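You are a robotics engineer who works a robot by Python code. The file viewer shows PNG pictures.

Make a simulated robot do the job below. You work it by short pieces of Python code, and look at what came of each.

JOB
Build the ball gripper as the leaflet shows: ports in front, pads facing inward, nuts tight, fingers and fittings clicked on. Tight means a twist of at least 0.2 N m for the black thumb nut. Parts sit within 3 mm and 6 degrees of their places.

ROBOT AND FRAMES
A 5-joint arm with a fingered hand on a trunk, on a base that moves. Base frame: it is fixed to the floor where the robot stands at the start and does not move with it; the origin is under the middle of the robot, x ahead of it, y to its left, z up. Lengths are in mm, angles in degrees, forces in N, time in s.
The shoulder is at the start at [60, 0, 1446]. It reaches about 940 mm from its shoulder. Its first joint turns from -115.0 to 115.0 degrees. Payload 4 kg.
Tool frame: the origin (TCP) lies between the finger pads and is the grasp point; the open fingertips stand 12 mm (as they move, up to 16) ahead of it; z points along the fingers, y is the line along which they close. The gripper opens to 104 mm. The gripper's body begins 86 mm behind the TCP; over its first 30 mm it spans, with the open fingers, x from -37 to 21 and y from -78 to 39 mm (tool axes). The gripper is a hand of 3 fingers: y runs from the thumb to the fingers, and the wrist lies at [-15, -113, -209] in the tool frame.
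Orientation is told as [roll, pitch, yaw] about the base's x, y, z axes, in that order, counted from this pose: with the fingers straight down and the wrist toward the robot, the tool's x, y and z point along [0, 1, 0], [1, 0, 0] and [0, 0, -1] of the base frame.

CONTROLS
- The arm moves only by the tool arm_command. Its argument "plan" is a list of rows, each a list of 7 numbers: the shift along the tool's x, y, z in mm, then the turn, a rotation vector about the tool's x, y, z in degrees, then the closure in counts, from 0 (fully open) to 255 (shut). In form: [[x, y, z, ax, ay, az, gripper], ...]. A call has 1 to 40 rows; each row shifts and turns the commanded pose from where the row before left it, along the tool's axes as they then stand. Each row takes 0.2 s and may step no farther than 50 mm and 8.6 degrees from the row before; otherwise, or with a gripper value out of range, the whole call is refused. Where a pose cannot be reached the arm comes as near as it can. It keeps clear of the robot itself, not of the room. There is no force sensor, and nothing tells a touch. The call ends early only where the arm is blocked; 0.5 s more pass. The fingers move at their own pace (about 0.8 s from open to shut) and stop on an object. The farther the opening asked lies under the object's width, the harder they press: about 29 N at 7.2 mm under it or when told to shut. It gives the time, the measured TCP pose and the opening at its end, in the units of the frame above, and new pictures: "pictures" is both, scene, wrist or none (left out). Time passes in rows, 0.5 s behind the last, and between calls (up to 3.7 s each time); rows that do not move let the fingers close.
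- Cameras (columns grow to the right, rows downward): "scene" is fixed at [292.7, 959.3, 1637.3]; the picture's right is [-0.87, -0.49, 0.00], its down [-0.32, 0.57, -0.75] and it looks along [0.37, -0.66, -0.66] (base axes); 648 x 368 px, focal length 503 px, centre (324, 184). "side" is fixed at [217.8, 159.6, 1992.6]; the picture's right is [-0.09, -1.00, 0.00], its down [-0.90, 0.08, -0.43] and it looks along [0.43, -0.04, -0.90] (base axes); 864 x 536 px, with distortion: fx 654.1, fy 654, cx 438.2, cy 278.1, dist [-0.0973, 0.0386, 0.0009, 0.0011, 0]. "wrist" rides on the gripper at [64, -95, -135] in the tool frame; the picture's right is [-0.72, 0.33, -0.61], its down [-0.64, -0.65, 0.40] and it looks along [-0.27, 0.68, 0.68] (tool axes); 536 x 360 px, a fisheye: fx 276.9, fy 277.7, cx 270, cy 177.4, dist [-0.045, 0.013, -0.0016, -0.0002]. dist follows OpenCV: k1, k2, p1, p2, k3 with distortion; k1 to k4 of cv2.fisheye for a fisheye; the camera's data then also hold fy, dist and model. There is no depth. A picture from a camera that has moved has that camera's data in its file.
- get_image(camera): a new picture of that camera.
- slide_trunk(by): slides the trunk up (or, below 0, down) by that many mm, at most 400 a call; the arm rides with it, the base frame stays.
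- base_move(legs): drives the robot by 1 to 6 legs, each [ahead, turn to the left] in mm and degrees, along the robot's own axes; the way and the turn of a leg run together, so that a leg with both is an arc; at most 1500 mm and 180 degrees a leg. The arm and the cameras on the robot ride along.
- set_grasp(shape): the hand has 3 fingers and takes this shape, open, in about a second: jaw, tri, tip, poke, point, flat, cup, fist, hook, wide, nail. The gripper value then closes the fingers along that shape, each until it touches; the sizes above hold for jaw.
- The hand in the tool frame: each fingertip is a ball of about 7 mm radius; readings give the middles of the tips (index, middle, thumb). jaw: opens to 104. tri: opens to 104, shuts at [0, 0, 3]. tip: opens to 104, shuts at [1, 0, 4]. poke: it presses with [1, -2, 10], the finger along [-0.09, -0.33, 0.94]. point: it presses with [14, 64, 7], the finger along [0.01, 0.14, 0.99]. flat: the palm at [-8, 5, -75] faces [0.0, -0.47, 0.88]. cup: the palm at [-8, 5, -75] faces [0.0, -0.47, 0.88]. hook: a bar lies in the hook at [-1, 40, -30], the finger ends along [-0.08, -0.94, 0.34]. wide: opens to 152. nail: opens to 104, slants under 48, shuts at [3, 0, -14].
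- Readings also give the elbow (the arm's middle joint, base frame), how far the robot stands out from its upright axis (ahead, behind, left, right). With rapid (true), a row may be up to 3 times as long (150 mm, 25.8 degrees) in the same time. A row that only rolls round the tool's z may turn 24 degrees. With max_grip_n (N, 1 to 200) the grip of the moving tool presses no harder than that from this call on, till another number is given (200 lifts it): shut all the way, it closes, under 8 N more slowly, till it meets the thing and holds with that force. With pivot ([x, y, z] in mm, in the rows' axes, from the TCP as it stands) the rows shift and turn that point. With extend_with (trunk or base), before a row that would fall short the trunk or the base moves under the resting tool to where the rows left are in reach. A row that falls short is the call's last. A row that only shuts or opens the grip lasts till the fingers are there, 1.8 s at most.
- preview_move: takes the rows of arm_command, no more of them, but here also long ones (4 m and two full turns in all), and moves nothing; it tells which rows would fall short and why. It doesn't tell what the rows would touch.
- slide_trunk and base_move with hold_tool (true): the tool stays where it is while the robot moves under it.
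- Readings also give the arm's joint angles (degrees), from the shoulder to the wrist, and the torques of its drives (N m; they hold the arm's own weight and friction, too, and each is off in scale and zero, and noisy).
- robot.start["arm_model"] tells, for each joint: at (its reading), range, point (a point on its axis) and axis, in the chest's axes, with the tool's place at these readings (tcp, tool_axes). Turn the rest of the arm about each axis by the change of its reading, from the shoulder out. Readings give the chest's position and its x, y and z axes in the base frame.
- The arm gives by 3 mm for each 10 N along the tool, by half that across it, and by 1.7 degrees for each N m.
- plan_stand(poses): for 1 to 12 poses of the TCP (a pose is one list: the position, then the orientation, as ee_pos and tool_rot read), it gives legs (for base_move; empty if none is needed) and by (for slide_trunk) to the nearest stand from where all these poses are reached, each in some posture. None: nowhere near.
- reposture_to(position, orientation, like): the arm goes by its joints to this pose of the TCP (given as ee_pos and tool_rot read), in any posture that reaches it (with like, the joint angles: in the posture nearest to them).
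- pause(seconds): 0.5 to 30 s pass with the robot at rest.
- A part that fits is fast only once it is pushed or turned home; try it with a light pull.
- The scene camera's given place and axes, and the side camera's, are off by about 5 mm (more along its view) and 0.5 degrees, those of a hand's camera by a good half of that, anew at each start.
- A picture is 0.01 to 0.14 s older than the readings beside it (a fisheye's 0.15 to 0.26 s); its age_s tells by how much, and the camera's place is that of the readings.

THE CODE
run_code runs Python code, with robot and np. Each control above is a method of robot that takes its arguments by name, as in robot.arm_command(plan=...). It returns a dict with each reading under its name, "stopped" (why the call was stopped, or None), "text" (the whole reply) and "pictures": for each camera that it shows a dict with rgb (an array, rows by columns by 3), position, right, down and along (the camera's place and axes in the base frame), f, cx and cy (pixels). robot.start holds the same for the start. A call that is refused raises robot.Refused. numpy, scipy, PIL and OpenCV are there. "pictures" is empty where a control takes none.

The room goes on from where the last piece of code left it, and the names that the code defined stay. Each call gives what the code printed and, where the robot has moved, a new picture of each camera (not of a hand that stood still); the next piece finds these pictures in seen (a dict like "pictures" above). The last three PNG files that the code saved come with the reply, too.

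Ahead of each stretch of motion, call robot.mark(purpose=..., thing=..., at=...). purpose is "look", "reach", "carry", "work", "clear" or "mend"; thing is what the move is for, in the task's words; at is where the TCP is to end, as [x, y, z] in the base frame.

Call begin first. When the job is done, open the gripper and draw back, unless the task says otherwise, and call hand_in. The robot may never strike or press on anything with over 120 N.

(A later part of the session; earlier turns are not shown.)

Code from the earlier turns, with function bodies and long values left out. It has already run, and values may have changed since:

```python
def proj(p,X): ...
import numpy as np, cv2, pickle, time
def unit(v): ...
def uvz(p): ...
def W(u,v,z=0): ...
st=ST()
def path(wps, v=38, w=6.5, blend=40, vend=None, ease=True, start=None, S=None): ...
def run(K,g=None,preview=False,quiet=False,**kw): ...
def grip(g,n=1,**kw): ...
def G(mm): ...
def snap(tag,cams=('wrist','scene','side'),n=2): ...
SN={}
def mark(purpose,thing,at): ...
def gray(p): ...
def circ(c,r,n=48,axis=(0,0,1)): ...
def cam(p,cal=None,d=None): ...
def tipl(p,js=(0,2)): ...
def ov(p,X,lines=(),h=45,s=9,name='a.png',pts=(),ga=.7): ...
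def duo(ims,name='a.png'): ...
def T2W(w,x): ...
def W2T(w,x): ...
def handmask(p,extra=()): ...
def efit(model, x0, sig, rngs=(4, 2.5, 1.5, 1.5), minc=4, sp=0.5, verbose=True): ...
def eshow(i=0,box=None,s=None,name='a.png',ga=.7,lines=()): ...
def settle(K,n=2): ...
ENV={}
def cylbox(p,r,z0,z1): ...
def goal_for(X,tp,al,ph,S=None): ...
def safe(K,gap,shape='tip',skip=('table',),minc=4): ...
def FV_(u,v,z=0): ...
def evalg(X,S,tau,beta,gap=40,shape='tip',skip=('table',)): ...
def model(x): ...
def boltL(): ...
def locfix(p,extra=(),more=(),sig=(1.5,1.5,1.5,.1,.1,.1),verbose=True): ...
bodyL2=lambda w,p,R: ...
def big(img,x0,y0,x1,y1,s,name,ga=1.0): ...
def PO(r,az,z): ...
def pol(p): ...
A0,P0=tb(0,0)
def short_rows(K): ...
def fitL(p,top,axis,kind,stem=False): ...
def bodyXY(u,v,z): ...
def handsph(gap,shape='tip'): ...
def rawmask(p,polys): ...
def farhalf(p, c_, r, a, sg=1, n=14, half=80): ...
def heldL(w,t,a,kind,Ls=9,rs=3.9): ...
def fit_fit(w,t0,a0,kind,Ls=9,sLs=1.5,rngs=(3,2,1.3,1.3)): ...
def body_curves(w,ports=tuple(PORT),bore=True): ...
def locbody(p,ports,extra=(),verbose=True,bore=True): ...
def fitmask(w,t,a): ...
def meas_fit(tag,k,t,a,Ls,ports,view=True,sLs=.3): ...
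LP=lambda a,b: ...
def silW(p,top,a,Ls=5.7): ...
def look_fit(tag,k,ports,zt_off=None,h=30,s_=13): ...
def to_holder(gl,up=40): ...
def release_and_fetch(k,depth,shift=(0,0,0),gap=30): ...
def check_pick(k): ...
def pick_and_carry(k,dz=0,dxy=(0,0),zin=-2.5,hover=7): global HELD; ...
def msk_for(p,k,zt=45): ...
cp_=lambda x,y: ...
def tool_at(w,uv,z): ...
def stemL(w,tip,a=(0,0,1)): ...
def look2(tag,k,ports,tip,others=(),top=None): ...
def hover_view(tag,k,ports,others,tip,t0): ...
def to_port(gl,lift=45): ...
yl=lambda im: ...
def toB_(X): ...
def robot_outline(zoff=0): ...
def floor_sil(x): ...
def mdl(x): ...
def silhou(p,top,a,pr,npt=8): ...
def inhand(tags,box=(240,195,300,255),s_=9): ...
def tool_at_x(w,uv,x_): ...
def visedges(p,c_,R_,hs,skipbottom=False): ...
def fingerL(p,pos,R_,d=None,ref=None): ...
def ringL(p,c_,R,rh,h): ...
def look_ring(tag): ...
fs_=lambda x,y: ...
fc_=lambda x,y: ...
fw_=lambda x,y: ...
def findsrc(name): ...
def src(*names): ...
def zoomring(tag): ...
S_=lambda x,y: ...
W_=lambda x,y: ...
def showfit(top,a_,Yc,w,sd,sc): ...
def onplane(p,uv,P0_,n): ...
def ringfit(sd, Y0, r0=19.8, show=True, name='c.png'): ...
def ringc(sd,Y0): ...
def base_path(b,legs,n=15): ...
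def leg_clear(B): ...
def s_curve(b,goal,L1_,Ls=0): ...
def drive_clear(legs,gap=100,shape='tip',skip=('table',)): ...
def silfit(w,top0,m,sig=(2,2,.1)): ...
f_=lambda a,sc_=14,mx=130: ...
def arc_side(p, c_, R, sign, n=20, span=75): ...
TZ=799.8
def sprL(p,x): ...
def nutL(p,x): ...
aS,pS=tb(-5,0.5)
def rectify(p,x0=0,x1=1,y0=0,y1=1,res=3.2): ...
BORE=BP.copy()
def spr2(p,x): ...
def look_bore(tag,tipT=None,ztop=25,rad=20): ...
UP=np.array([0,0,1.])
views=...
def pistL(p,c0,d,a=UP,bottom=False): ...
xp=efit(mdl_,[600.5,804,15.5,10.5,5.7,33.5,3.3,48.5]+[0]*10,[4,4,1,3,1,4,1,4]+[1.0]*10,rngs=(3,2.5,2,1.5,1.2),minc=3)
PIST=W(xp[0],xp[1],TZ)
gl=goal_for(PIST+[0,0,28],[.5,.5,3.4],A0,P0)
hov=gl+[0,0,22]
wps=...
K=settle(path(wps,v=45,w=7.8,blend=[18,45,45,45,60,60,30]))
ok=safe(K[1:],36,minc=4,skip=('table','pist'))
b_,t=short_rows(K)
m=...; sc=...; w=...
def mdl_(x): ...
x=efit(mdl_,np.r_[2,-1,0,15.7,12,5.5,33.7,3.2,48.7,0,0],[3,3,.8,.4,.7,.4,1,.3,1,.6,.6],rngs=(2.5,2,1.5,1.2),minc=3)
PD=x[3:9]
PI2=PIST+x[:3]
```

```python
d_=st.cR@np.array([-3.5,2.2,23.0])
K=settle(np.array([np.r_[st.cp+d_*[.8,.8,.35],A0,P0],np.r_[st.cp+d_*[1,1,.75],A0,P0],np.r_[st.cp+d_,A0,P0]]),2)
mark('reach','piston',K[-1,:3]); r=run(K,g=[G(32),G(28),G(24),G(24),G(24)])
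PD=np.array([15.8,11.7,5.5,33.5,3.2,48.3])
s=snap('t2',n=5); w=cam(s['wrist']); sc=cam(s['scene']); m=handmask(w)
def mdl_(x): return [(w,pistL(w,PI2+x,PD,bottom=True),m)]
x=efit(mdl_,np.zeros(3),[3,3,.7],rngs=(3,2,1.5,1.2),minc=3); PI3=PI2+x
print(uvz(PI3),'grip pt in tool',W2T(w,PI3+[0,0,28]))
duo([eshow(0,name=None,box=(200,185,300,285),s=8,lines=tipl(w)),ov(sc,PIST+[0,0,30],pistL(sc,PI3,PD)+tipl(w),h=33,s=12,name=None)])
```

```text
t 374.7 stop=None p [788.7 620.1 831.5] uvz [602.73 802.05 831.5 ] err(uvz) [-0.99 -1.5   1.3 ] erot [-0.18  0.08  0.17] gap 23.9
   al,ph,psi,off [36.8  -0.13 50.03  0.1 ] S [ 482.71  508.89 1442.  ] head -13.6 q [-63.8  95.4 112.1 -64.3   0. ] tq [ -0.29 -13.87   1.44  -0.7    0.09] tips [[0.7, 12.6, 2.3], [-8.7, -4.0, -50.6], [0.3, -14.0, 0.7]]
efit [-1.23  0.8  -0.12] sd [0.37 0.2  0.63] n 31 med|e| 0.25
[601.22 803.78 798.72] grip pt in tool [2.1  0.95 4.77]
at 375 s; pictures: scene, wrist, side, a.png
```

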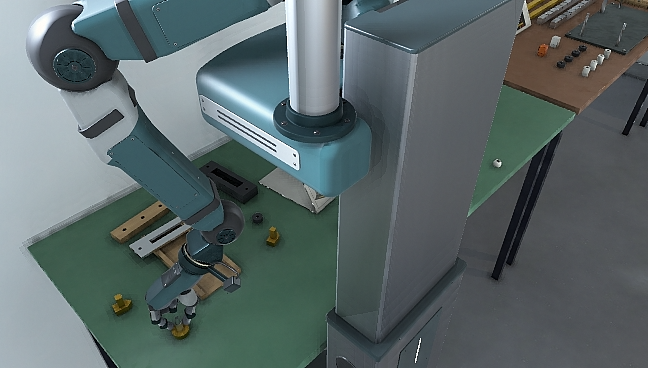

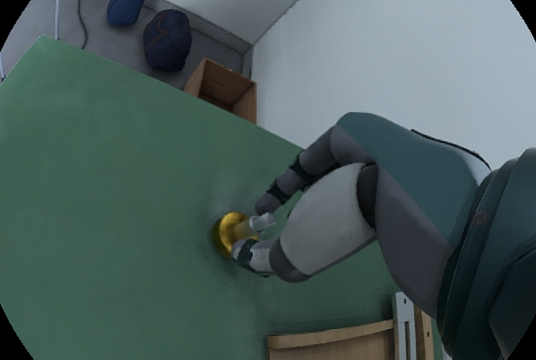

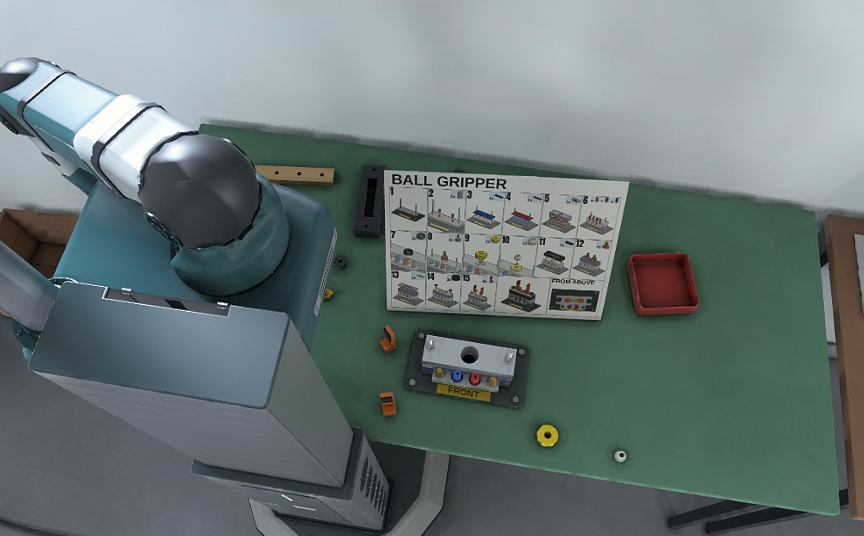

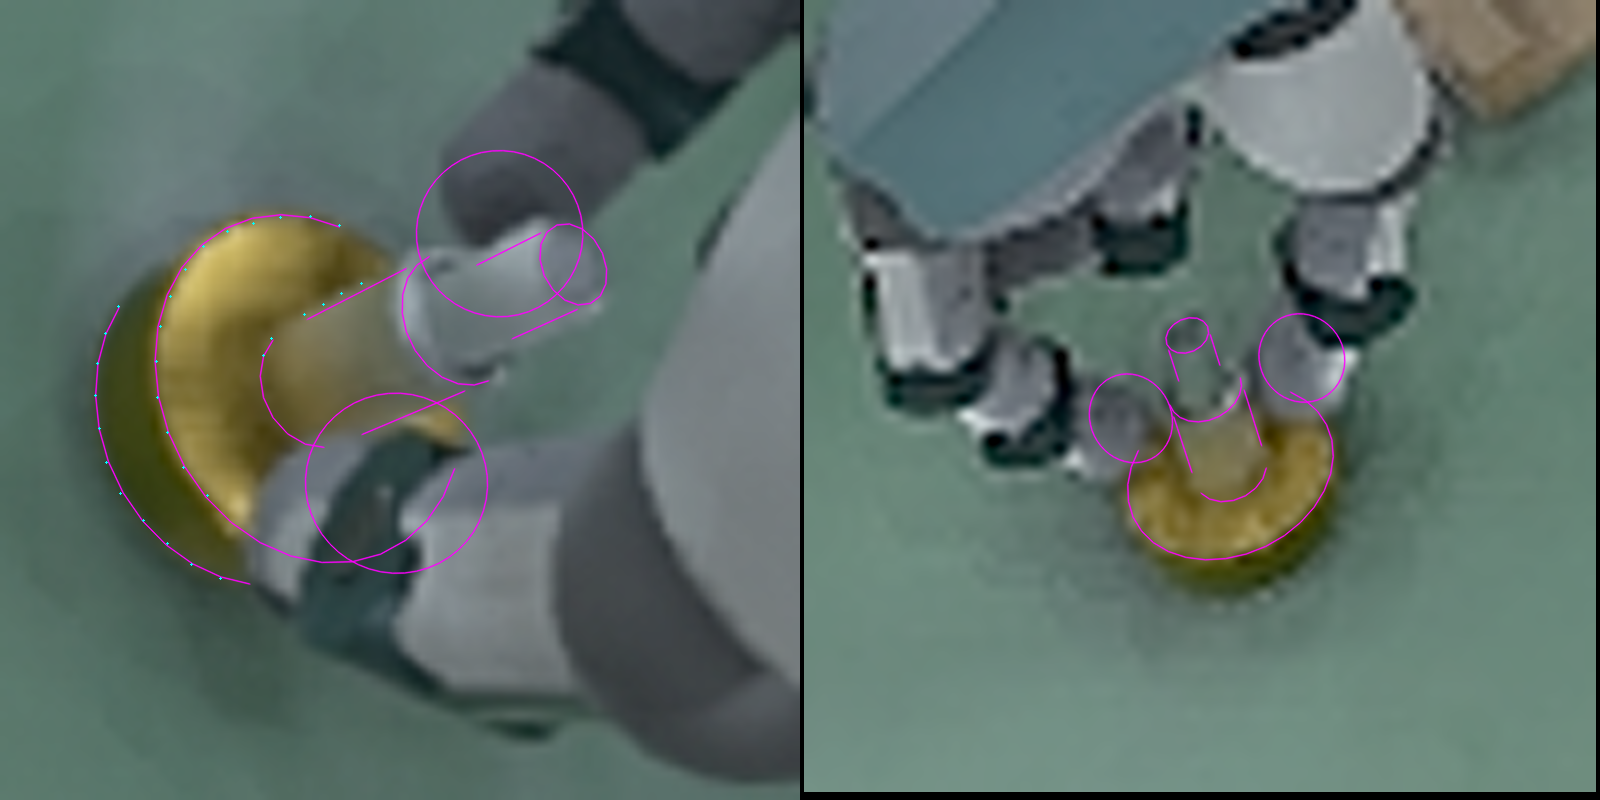

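```python
d_=st.cR@np.array([1.4,0,1.4])
K=settle(np.array([np.r_[st.cp+d_,A0,P0]]),1)
mark('reach','piston',K[-1,:3]); r=run(K,g=G(24))
s=snap('t3',('wrist',),n=4); w=cam(s['wrist']); m=handmask(w)
x=efit(lambda x:[(w,pistL(w,PI3+x,PD,bottom=True),m)],np.zeros(3),[3,3,.5],rngs=(3,2,1.5,1.2),minc=3); PI4=PI3+x
e=W2T(w,PI4+[0,0,28]); print('grip pt in tool',e)
if abs(e[0]-.5)<1.1:
    r=grip(255,max_grip_n=7.5)
    s=snap('t4',n=5); w=cam(s['wrist']); sc=cam(s['scene']); m=rawmask(w) if False else handmask(w)
    def mdl_(x): return [(w,pistL(w,PI4+x[:3],PD,unit(UP+np.r_[x[3:5],0]),bottom=True),None)]
    duo([ov(w,PI4+[0,0,25],pistL(w,PI4,PD,bottom=True),h=42,s=9,name=None),ov(sc,PIST+[0,0,30],pistL(sc,PI4,PD),h=31,s=12,name=None)])
```

```text
t 375.2 stop=None p [789.6 620.6 829.1] uvz [603.47 802.77 829.1 ] err(uvz) [ 1.02 -1.38  0.3 ] erot [-0.14  0.17  0.  ] gap 23.0
   al,ph,psi,off [36.8  -0.38 49.75  0.41] S [ 482.62  508.87 1442.  ] head -13.6 q [-64.   95.7 111.6 -64.1   0.1] tq [ -0.32 -13.2    1.08  -0.58   0.07] tips [[-0.2, 19.0, 3.4], [-8.4, -3.9, -48.0], [-0.3, -20.0, 2.9]]
efit [-0.35 -0.63 -0.22] sd [0.29 0.17 0.46] n 42 med|e| 0.41
grip pt in tool [ 2.34 -0.72  2.6 ]
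at 375 s; pictures: scene, wrist, side
```

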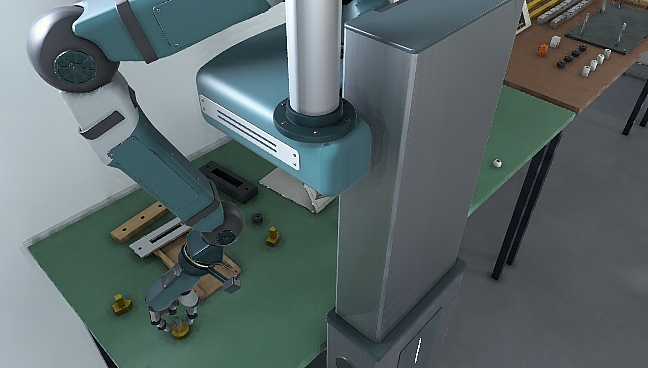

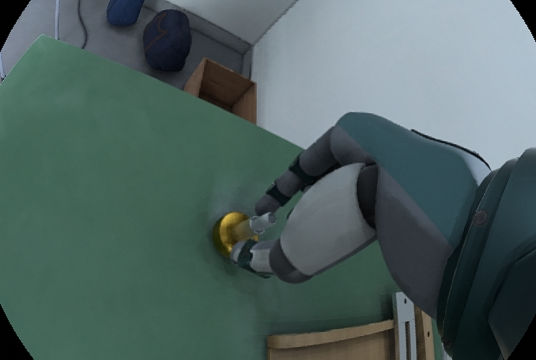

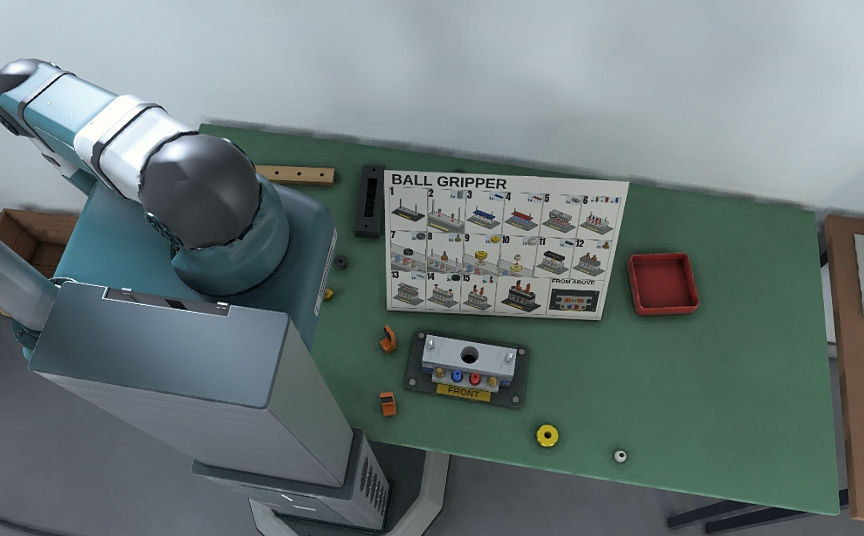

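```python
s=snap('t3',n=6); w=cam(s['wrist']); sc=cam(s['scene'])
w2=cam(SN['t2']['wrist']); sc2=cam(SN['t2']['scene'])
def shift(a,b,box):
    A=gray(a['rgb'])[box[1]:box[3],box[0]:box[2]].astype(np.float32); B=gray(b['rgb'])[box[1]:box[3],box[0]:box[2]].astype(np.float32)
    M=np.eye(2,3,dtype=np.float32); cv2.findTransformECC(A,B,M,cv2.MOTION_TRANSLATION,(3,100,1e-6),None,1); return M[:,2]
try:
    print('wrist piston shift',shift(w2,w,(205,205,238,245)),'scene hand shift',shift(sc2,sc,(148,275,190,305)))
except Exception as e: print(e)
X=PI3+[0,0,10]
for i,n_ in enumerate('xyz'): print(n_,'wrist px per mm of hand',proj(w,X-w['tR'][:,i])[0]-proj(w,X)[0],'scene',proj(sc,w['tp']-w['tR'][:,2]*60+w['tR'][:,i])[0]-proj(sc,w['tp']-w['tR'][:,2]*60)[0])
duo([ov(w,PI4+[0,0,25],pistL(w,PI4,PD,bottom=True)+tipl(w),h=42,s=9,name=None),ov(sc,PIST+[0,0,30],pistL(sc,PI4,PD)+tipl(w),h=31,s=12,name=None)])
```

```text
only integers, slices (`:`), ellipsis (`...`), numpy.newaxis (`None`) and integer or boolean arrays are valid indices
x wrist px per mm of hand [1.08 0.84] scene [0.08 0.43]
y wrist px per mm of hand [-0.56  1.1 ] scene [-0.57  0.17]
z wrist px per mm of hand [ 0.76 -0.35] scene [0.11 0.34]
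at 375 s; pictures: a.png
```

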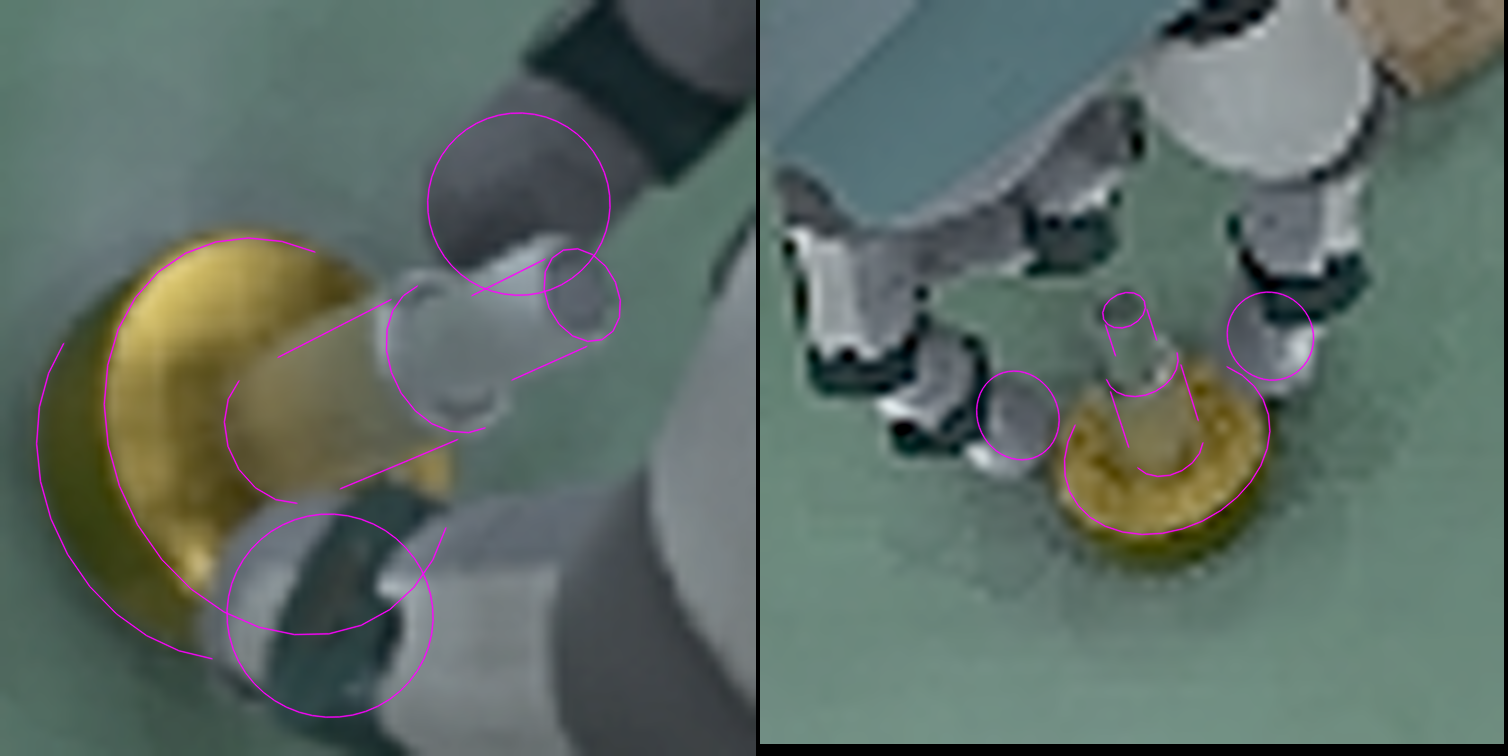

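```python
def shift(a,b,box):
    A=np.asarray(a['rgb'],np.float32).mean(2)[box[1]:box[3],box[0]:box[2]].copy(); B=np.asarray(b['rgb'],np.float32).mean(2)[box[1]:box[3],box[0]:box[2]].copy()
    M=np.eye(2,3,dtype=np.float32); _,M=cv2.findTransformECC(A,B,M,cv2.MOTION_TRANSLATION,(3,100,1e-6),None,1); return M[:,2]
print('wrist piston shift',shift(w2,w,(205,205,236,242)),'scene hand shift',shift(sc2,sc,(146,270,195,300)), 'wrist far shift',shift(w2,w,(150,50,260,130)))
print(SN['t2']['wrist']['tips'])
```

```text
wrist piston shift [0.18 0.25] scene hand shift [-0.04  0.9 ] wrist far shift [ 0.03 -0.09]
[[  0.7  12.6   2.3]
 [ -8.7  -4.  -50.6]
 [  0.3 -14.    0.7]]
at 375 s; pictures: none, as the robot has not moved
```

```python
d_=st.cR@np.array([2.0,0,0])
K=settle(np.array([np.r_[st.cp+d_,A0,P0]]),2)
mark('reach','piston',K[-1,:3]); r=run(K,g=G(24))
w3=w; s=snap('t4',n=4); w=cam(s['wrist']); m=handmask(w); sh=shift(w3,w,(205,205,236,242)); print('shift',sh,'-> dx',sh@[1.08,.84]/1.87)
dx=sh@[1.08,.84]/1.87
if 0.9<dx<2.9:
    w4=w; r=grip(255,max_grip_n=7.5)
    s=snap('t5',n=5); w=cam(s['wrist']); sc=cam(s['scene']); print('disc shift on closing',shift(w4,w,(205,205,236,242)))
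    x=efit(lambda x:[(w4,pistL(w4,PI4+x,PD,bottom=True),m)],np.zeros(3),[3,3,.5],rngs=(3,2,1.5,1.2),minc=3); PI5=PI4+x; print(W2T(w4,PI5+[0,0,28]))
    duo([ov(w,PI5+[0,0,25],pistL(w,PI5,PD,bottom=True),h=42,s=9,name=None),ov(sc,PIST+[0,0,30],pistL(sc,PI4,PD),h=31,s=12,name=None)])
```

```text
t 375.9 stop=None p [786.5 623.6 828.3] uvz [599.71 804.87 828.3 ] err(uvz) [-0.94 -0.12 -0.5 ] erot [-0.05  0.13  0.26] gap 23.1
   al,ph,psi,off [36.9  -0.13 50.66  0.22] S [ 482.74  508.8  1441.99] head -13.6 q [-64.5  95.8 111.4 -64.    0.1] tq [ -0.68 -13.81   1.51  -0.57   0.07] tips [[-0.2, 19.0, 3.4], [-8.4, -3.9, -48.0], [-0.3, -20.0, 2.9]]
shift [5.27 2.31] -> dx 4.0820065207659875
at 376 s; pictures: scene, wrist, side
```

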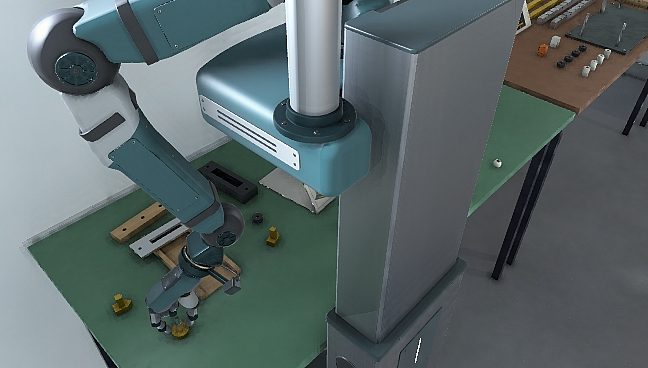

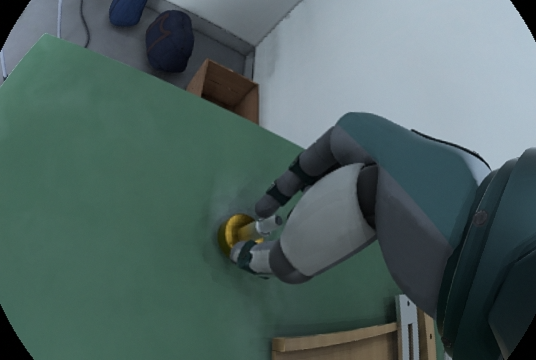

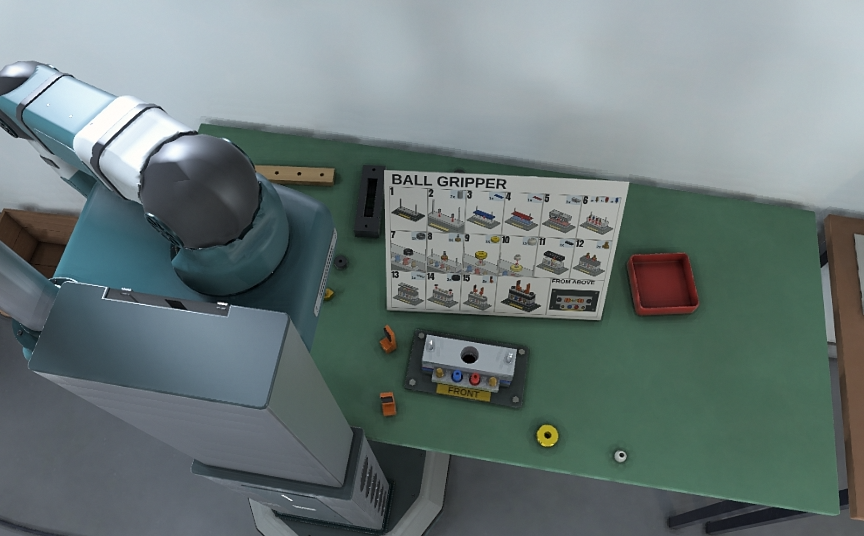

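```python
s=snap('t4',n=6); w=cam(s['wrist']); sc=cam(s['scene']); m=handmask(w)
x=efit(lambda x:[(w,pistL(w,PI4+x,PD,bottom=True),m)],np.zeros(3),[3,3,.5],rngs=(3,2,1.5,1.2),minc=3); PI5=PI4+x; print(uvz(PI5),W2T(w,PI5+[0,0,28]))
print('scene hand shift',shift(cam(SN['t3']['scene']),sc,(146,270,195,300)))
duo([ov(w,PI5+[0,0,25],pistL(w,PI5,PD,bottom=True)+tipl(w),h=42,s=9,name=None),ov(sc,PIST+[0,0,30],pistL(sc,PI5,PD)+tipl(w),h=31,s=12,name=None)])
```

```text
efit [ 0.63  1.98 -0.33] sd [0.32 0.18 0.46] n 31 med|e| 0.40
[601.14 805.16 798.17] [-1.19  0.85  2.12]
scene hand shift [0.24 1.65]
at 376 s; pictures: a.png
```

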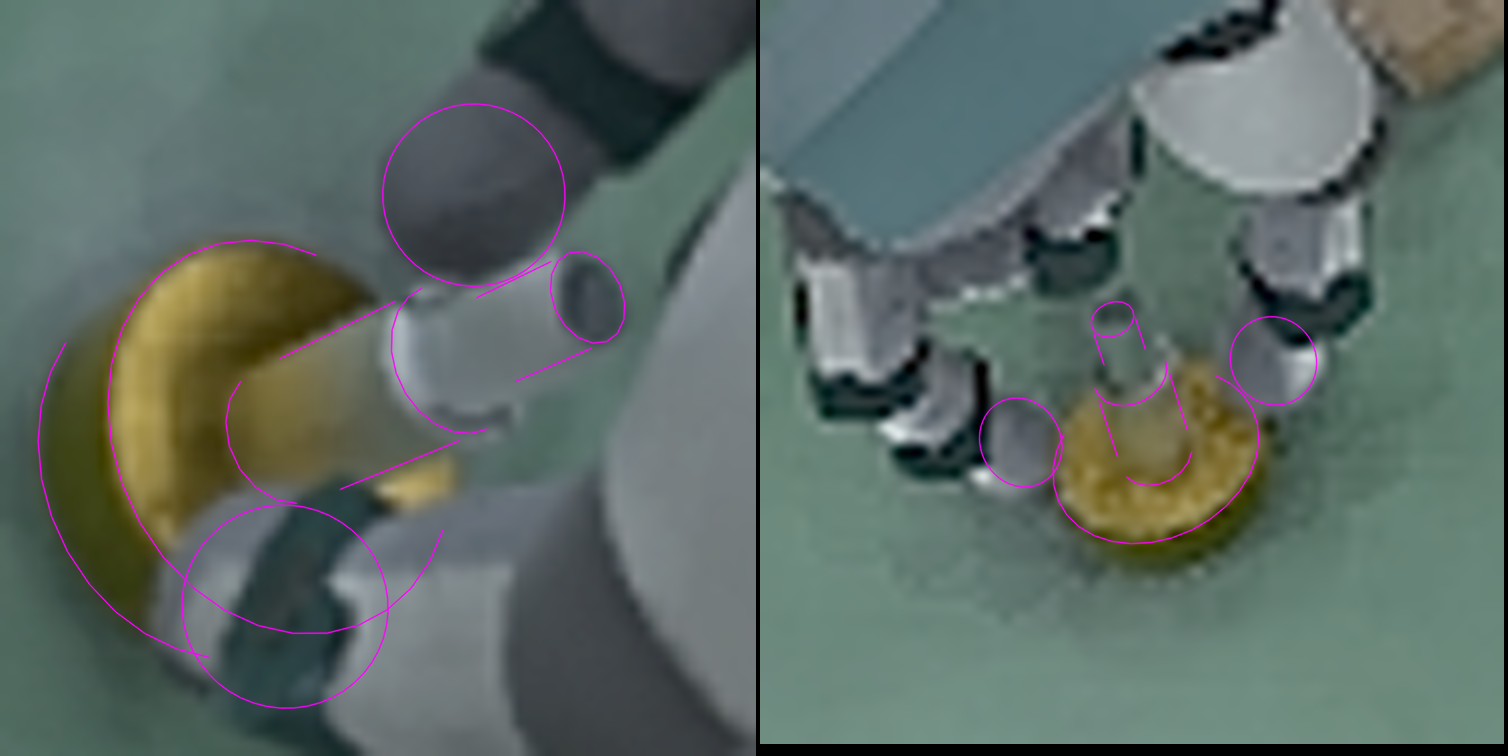

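```python
w4=w; mark('reach','piston',st.cp); r=grip(255,max_grip_n=7.8)
s=snap('t5',n=5); w=cam(s['wrist']); sc=cam(s['scene']); print('disc shift on closing',shift(w4,w,(210,207,238,240)))
duo([ov(w,PI5+[0,0,25],pistL(w,PI5,PD,bottom=True),h=42,s=9,name=None),ov(sc,PIST+[0,0,30],pistL(sc,PI3,PD),h=31,s=12,name=None)])
```

```text
t 377.4 stop=None p [786.4 623.7 828.1] uvz [599.58 804.94 828.1 ] err(uvz) [-1.06 -0.04 -0.7 ] erot [-0.05  0.13  0.26] gap 4.6
   al,ph,psi,off [36.9  -0.11 50.68  0.21] S [ 482.71  508.89 1442.  ] head -13.6 q [-64.5  95.8 111.4 -64.    0.1] tq [ -0.36 -13.85   1.41  -0.71   0.06] tips [[0.8, 7.7, 4.3], [-8.6, -4.4, -53.0], [-0.6, -13.2, 3.0]]
disc shift on closing [1.27 1.62]
at 377 s; pictures: scene, wrist, side, a.png
```

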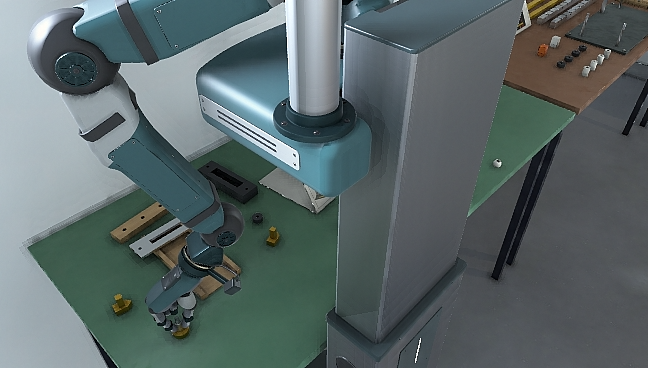

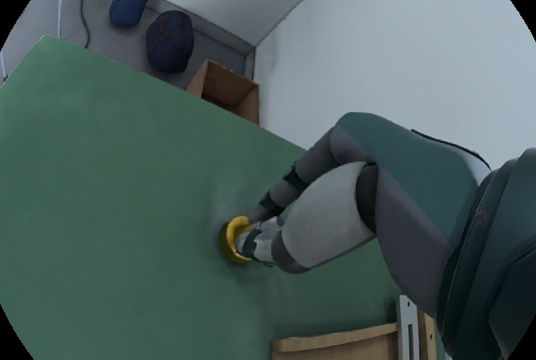

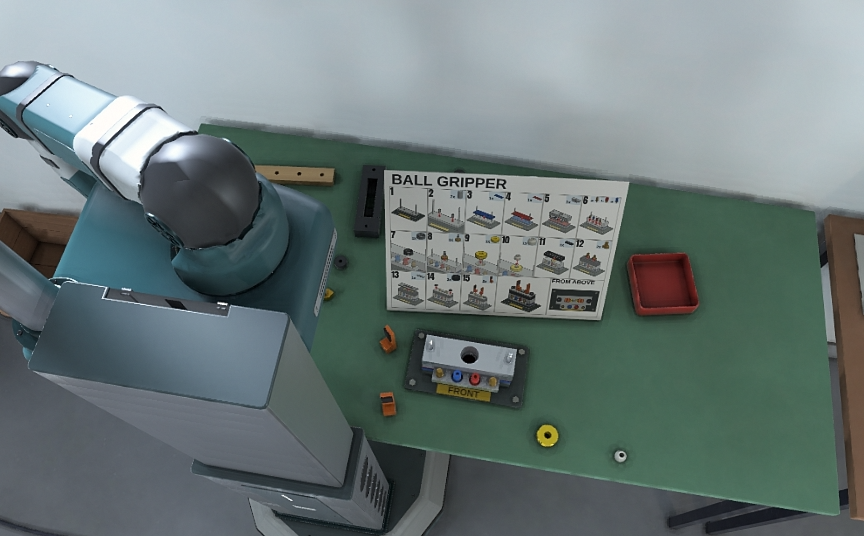

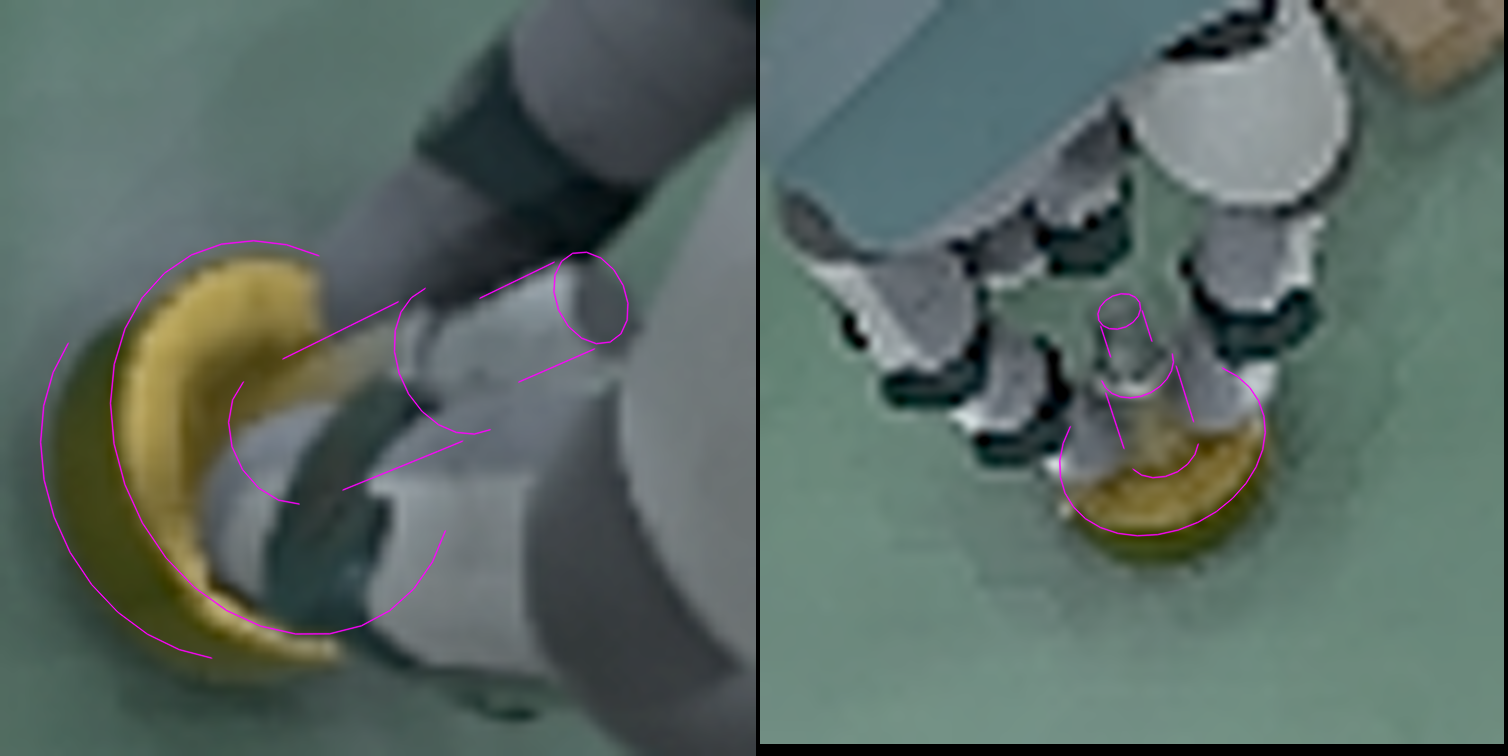

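```python
w5=w; d_=st.cR@np.array([-2.7,-.3,0])
K=np.array([np.r_[st.cp,A0,P0]]+[np.r_[st.cp+d_,A0,P0]]*4)
mark('mend','piston',K[-1,:3]); r=run(K,g=G(20))
s=snap('t6',n=5); w=cam(s['wrist']); sc=cam(s['scene']); m=handmask(w)
x=efit(lambda x:[(w,pistL(w,PI5+x,PD,bottom=True),m)],np.r_[st.cR@np.array([-1.5,0,0])],[3,3,.3],rngs=(3,2,1.5,1.2),minc=3); PI6=PI5+x; e=W2T(w,PI6+[0,0,28]); print(uvz(PI6),e)
duo([ov(w,PI6+[0,0,25],pistL(w,PI6,PD,bottom=True)+tipl(w),h=42,s=9,name=None),ov(sc,PIST+[0,0,30],pistL(sc,PI6,PD)+tipl(w),h=31,s=12,name=None)])
```

```text
t 379.2 stop=None p [788.5 621.2 828. ] uvz [602.26 803.06 828.  ] err(uvz) [-0.72 -0.53 -0.8 ] erot [-0.1   0.27  0.03] gap 18.9
   al,ph,psi,off [36.8   0.02 50.07  0.24] S [ 482.71  508.89 1442.  ] head -13.6 q [-64.   95.7 111.6 -64.1   0.1] tq [ -0.31 -13.57   1.11  -0.59   0.02] tips [[0.3, 16.8, 3.9], [-8.6, -3.8, -48.7], [0.1, -19.0, 2.4]]
efit [ 0.95 -2.07 -0.05] sd [0.21 0.17 0.3 ] n 29 med|e| 0.45
[602.59 803.4  798.13] [-0.16  0.46  1.87]
at 379 s; pictures: scene, wrist, side, a.png
```

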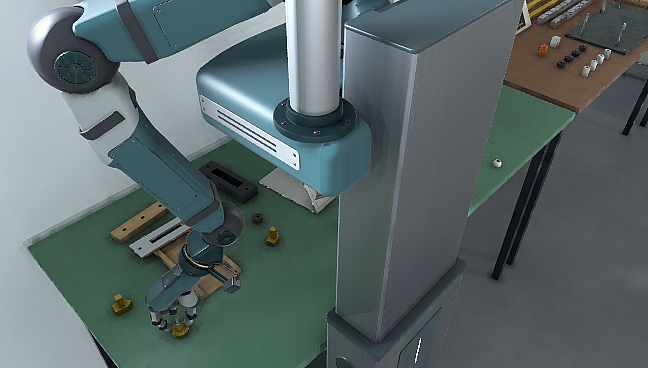

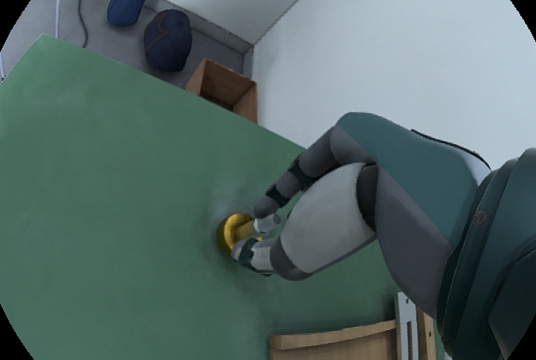

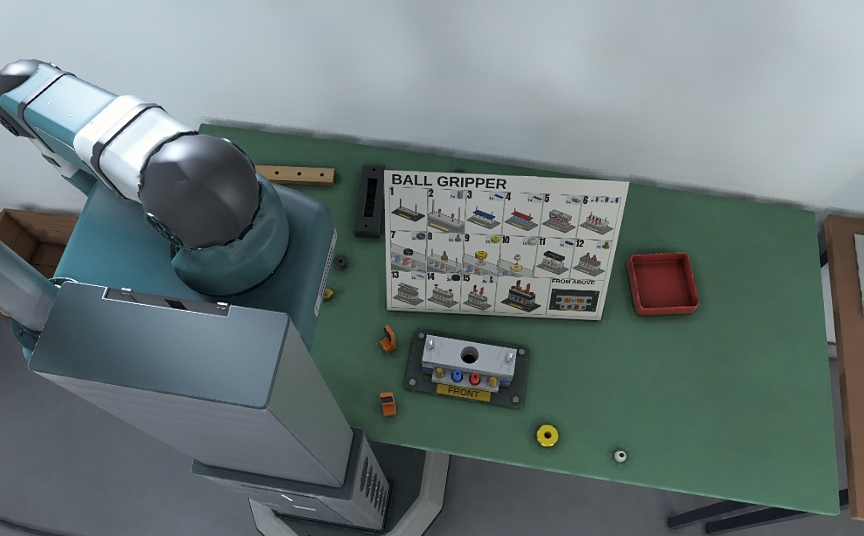

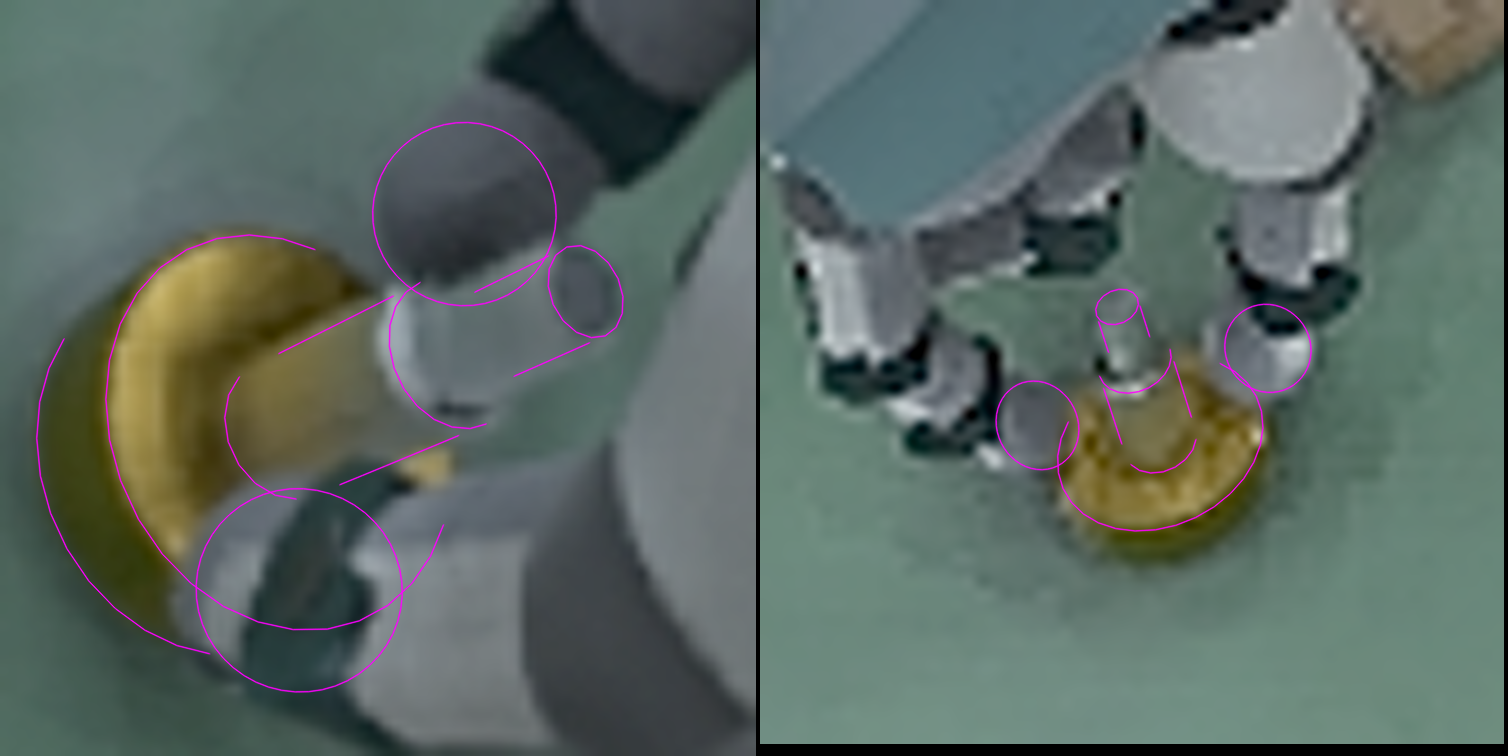

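```python
w6=w; mark('reach','piston',st.cp); r=grip(255,max_grip_n=6.5)
s=snap('t7',n=5); w=cam(s['wrist']); sc=cam(s['scene']); sh=shift(w6,w,(210,207,238,240)); print('disc shift on closing',sh,np.linalg.solve(np.array([[-1.08,.56],[-.84,-1.1]]),sh))
duo([ov(w,PI6+[0,0,25],pistL(w,PI6,PD,bottom=True),h=42,s=9,name=None),ov(sc,PIST+[0,0,30],pistL(sc,PI6,PD),h=31,s=12,name=None)])
```

```text
t 380.5 stop=None p [788.6 621.2 827.8] uvz [602.35 803.09 827.8 ] err(uvz) [-0.62 -0.5  -1.  ] erot [-0.1   0.27  0.03] gap 5.9
   al,ph,psi,off [36.8  -0.   50.05  0.25] S [ 482.71  508.89 1442.  ] head -13.6 q [-64.   95.8 111.5 -64.1   0.1] tq [ -0.25 -13.89   1.25  -0.71   0.02] tips [[0.6, 10.7, 3.8], [-8.9, -4.2, -52.1], [-0.3, -11.5, 1.8]]
disc shift on closing [ 0.01 -0.33] [0.11 0.22]
at 381 s; pictures: scene, wrist, side, a.png
```

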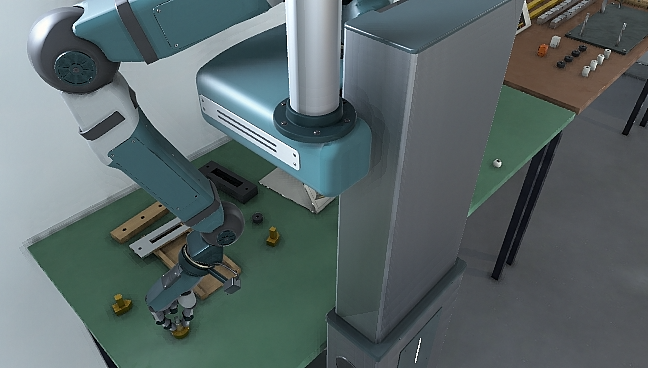

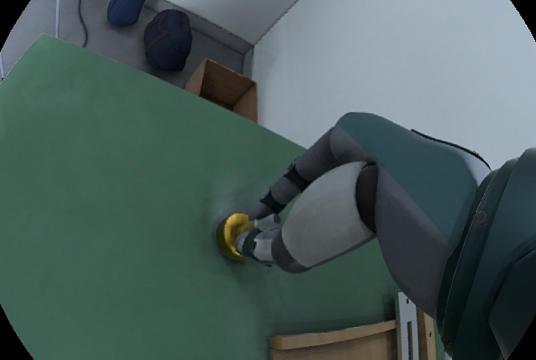

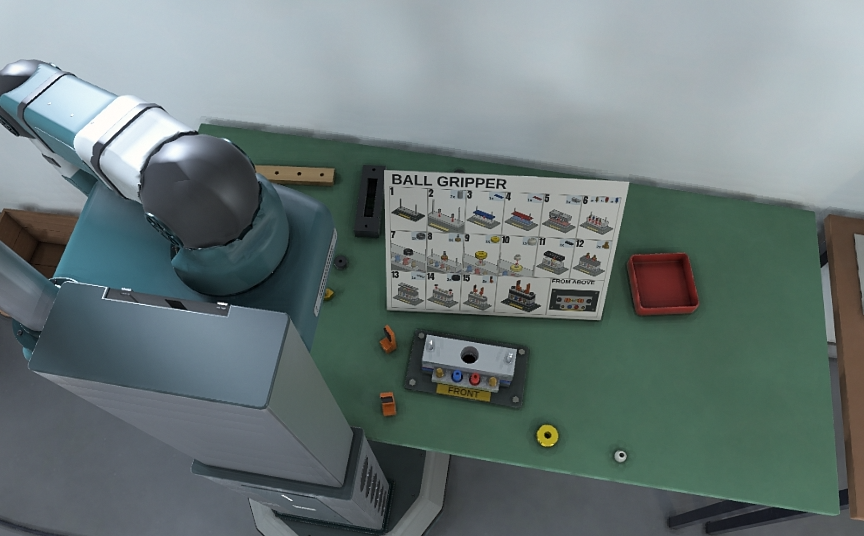

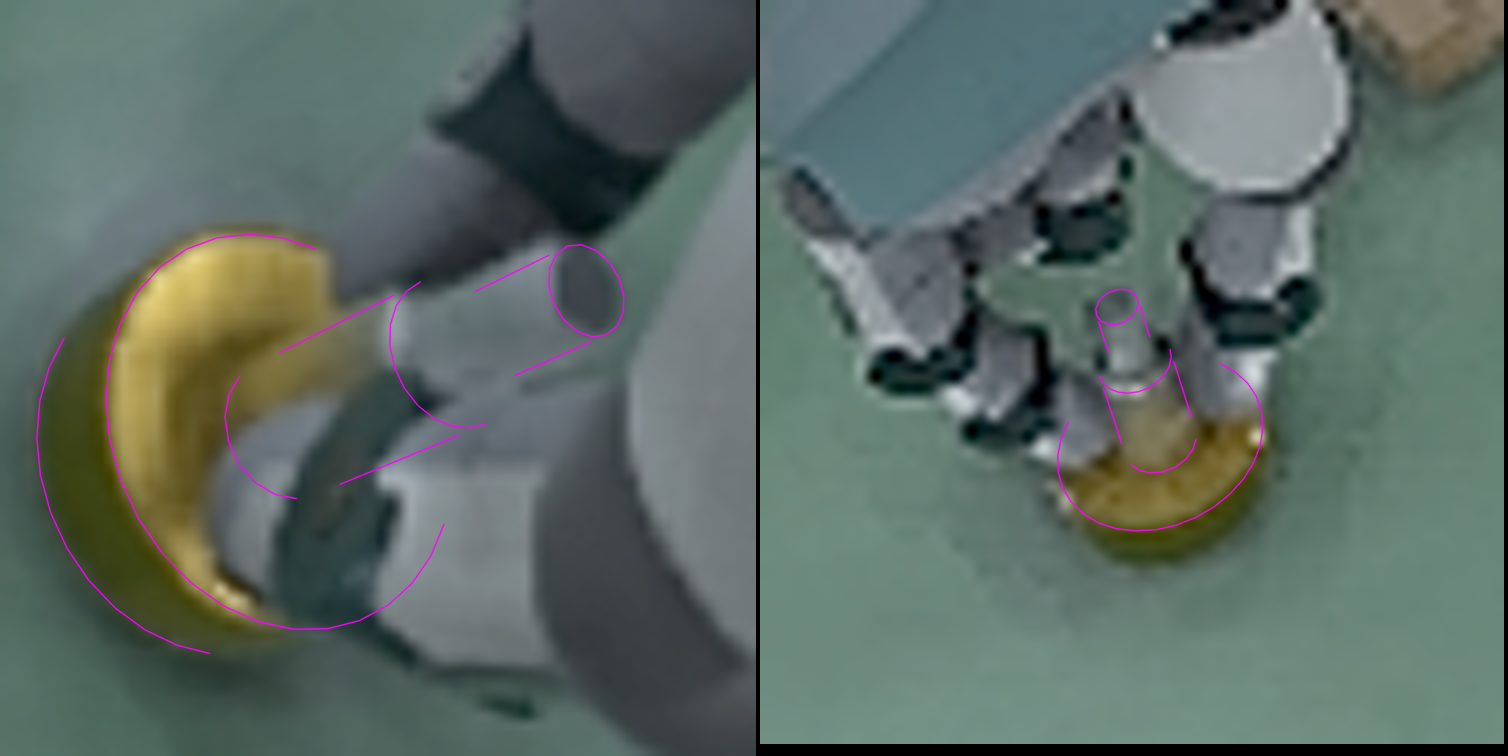

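```python
piT=np.array([0.3,0.7,29.9]); ENV.pop('pist',None)
HELD=np.array([np.r_[piT+[10*np.cos(t),10*np.sin(t),-6],6.2] for t in np.linspace(0,2*np.pi,11)[:-1]])
gl=goal_for(BORE+[0,0,5],piT,A0,P0)-FV_(-0.3,1.5,0)
wps=[(st.cp+[0,0,55],A0,P0),(PO(285,38,928),A0,P0),(PO(225,-10,938),38,P0),(PO(213,-32,940),38,P0),(PO(214,-52,940),38,P0),(W(598,258,938),A0,P0),(gl+W(3,2,16),A0,P0),(gl,A0,P0)]
K=settle(path(wps,v=38,w=7.0,blend=[30,60,45,45,40,35,12]),3)
ok=safe(K[1:],12,minc=3); b_,t=short_rows(K); print(t,len(K))
if ok and not b_:
    mark('carry','piston',gl-[0,0,21]); r=run(K)
    w,sd=look_bore('t8',piT,ztop=45)
    c0=T2W(w,piT); a=-w['tR'][:,2]
    duo([ov(w,BORE+[0,0,15],pistL(w,c0,PD,a,True)+[circ(BORE,16.35)],h=42,s=9,name=None),ov(w,BORE+[0,0,15],[],h=42,s=9,name=None)])
    ov(sd,BORE+[0,0,8],[],h=20,s=16,name='b.png',ga=.9)
```

```text
clear [(4.5, 'stack', 'held', 23), (15.4, 'leaflet', 'held', 14), (19.8, 'bluep', 'held', 23), (21.0, 'redp', 'held', 23)] reach 408 n 27 OK (array([-63.,  81., 121., -88.,  -0.]), array([ 81.,  90., 140., -66.,   0.]))
every row is in reach 28
t 386.3 stop=None p [589.   71.5 914.7] uvz [550.81 220.55 914.7 ] err(uvz) [-0.68 -0.33 -0.92] erot [0.1  0.02 0.  ] gap 4.3
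   al,ph,psi,off [ 36.9   -0.17 -94.62   0.13] S [ 482.75  508.38 1441.99] head -13.6 q [ 80.8  83.7 128.9 -69.5   0. ] tq [ -0.45 -13.38   2.2   -0.76   0.02] tips [[0.7, 9.9, 5.8], [-9.7, -2.0, -58.0], [-0.3, -11.5, 1.8]]
hand rel bore [-1.4   0.11 33.09] true-cmd [-1.27  0.97 -1.81] tq6 -0.76 ('pt rel bore', array([-0.83, -0.5 ,  3.19]))
at 386 s; pictures: scene, wrist, side, a.png, b.png
```

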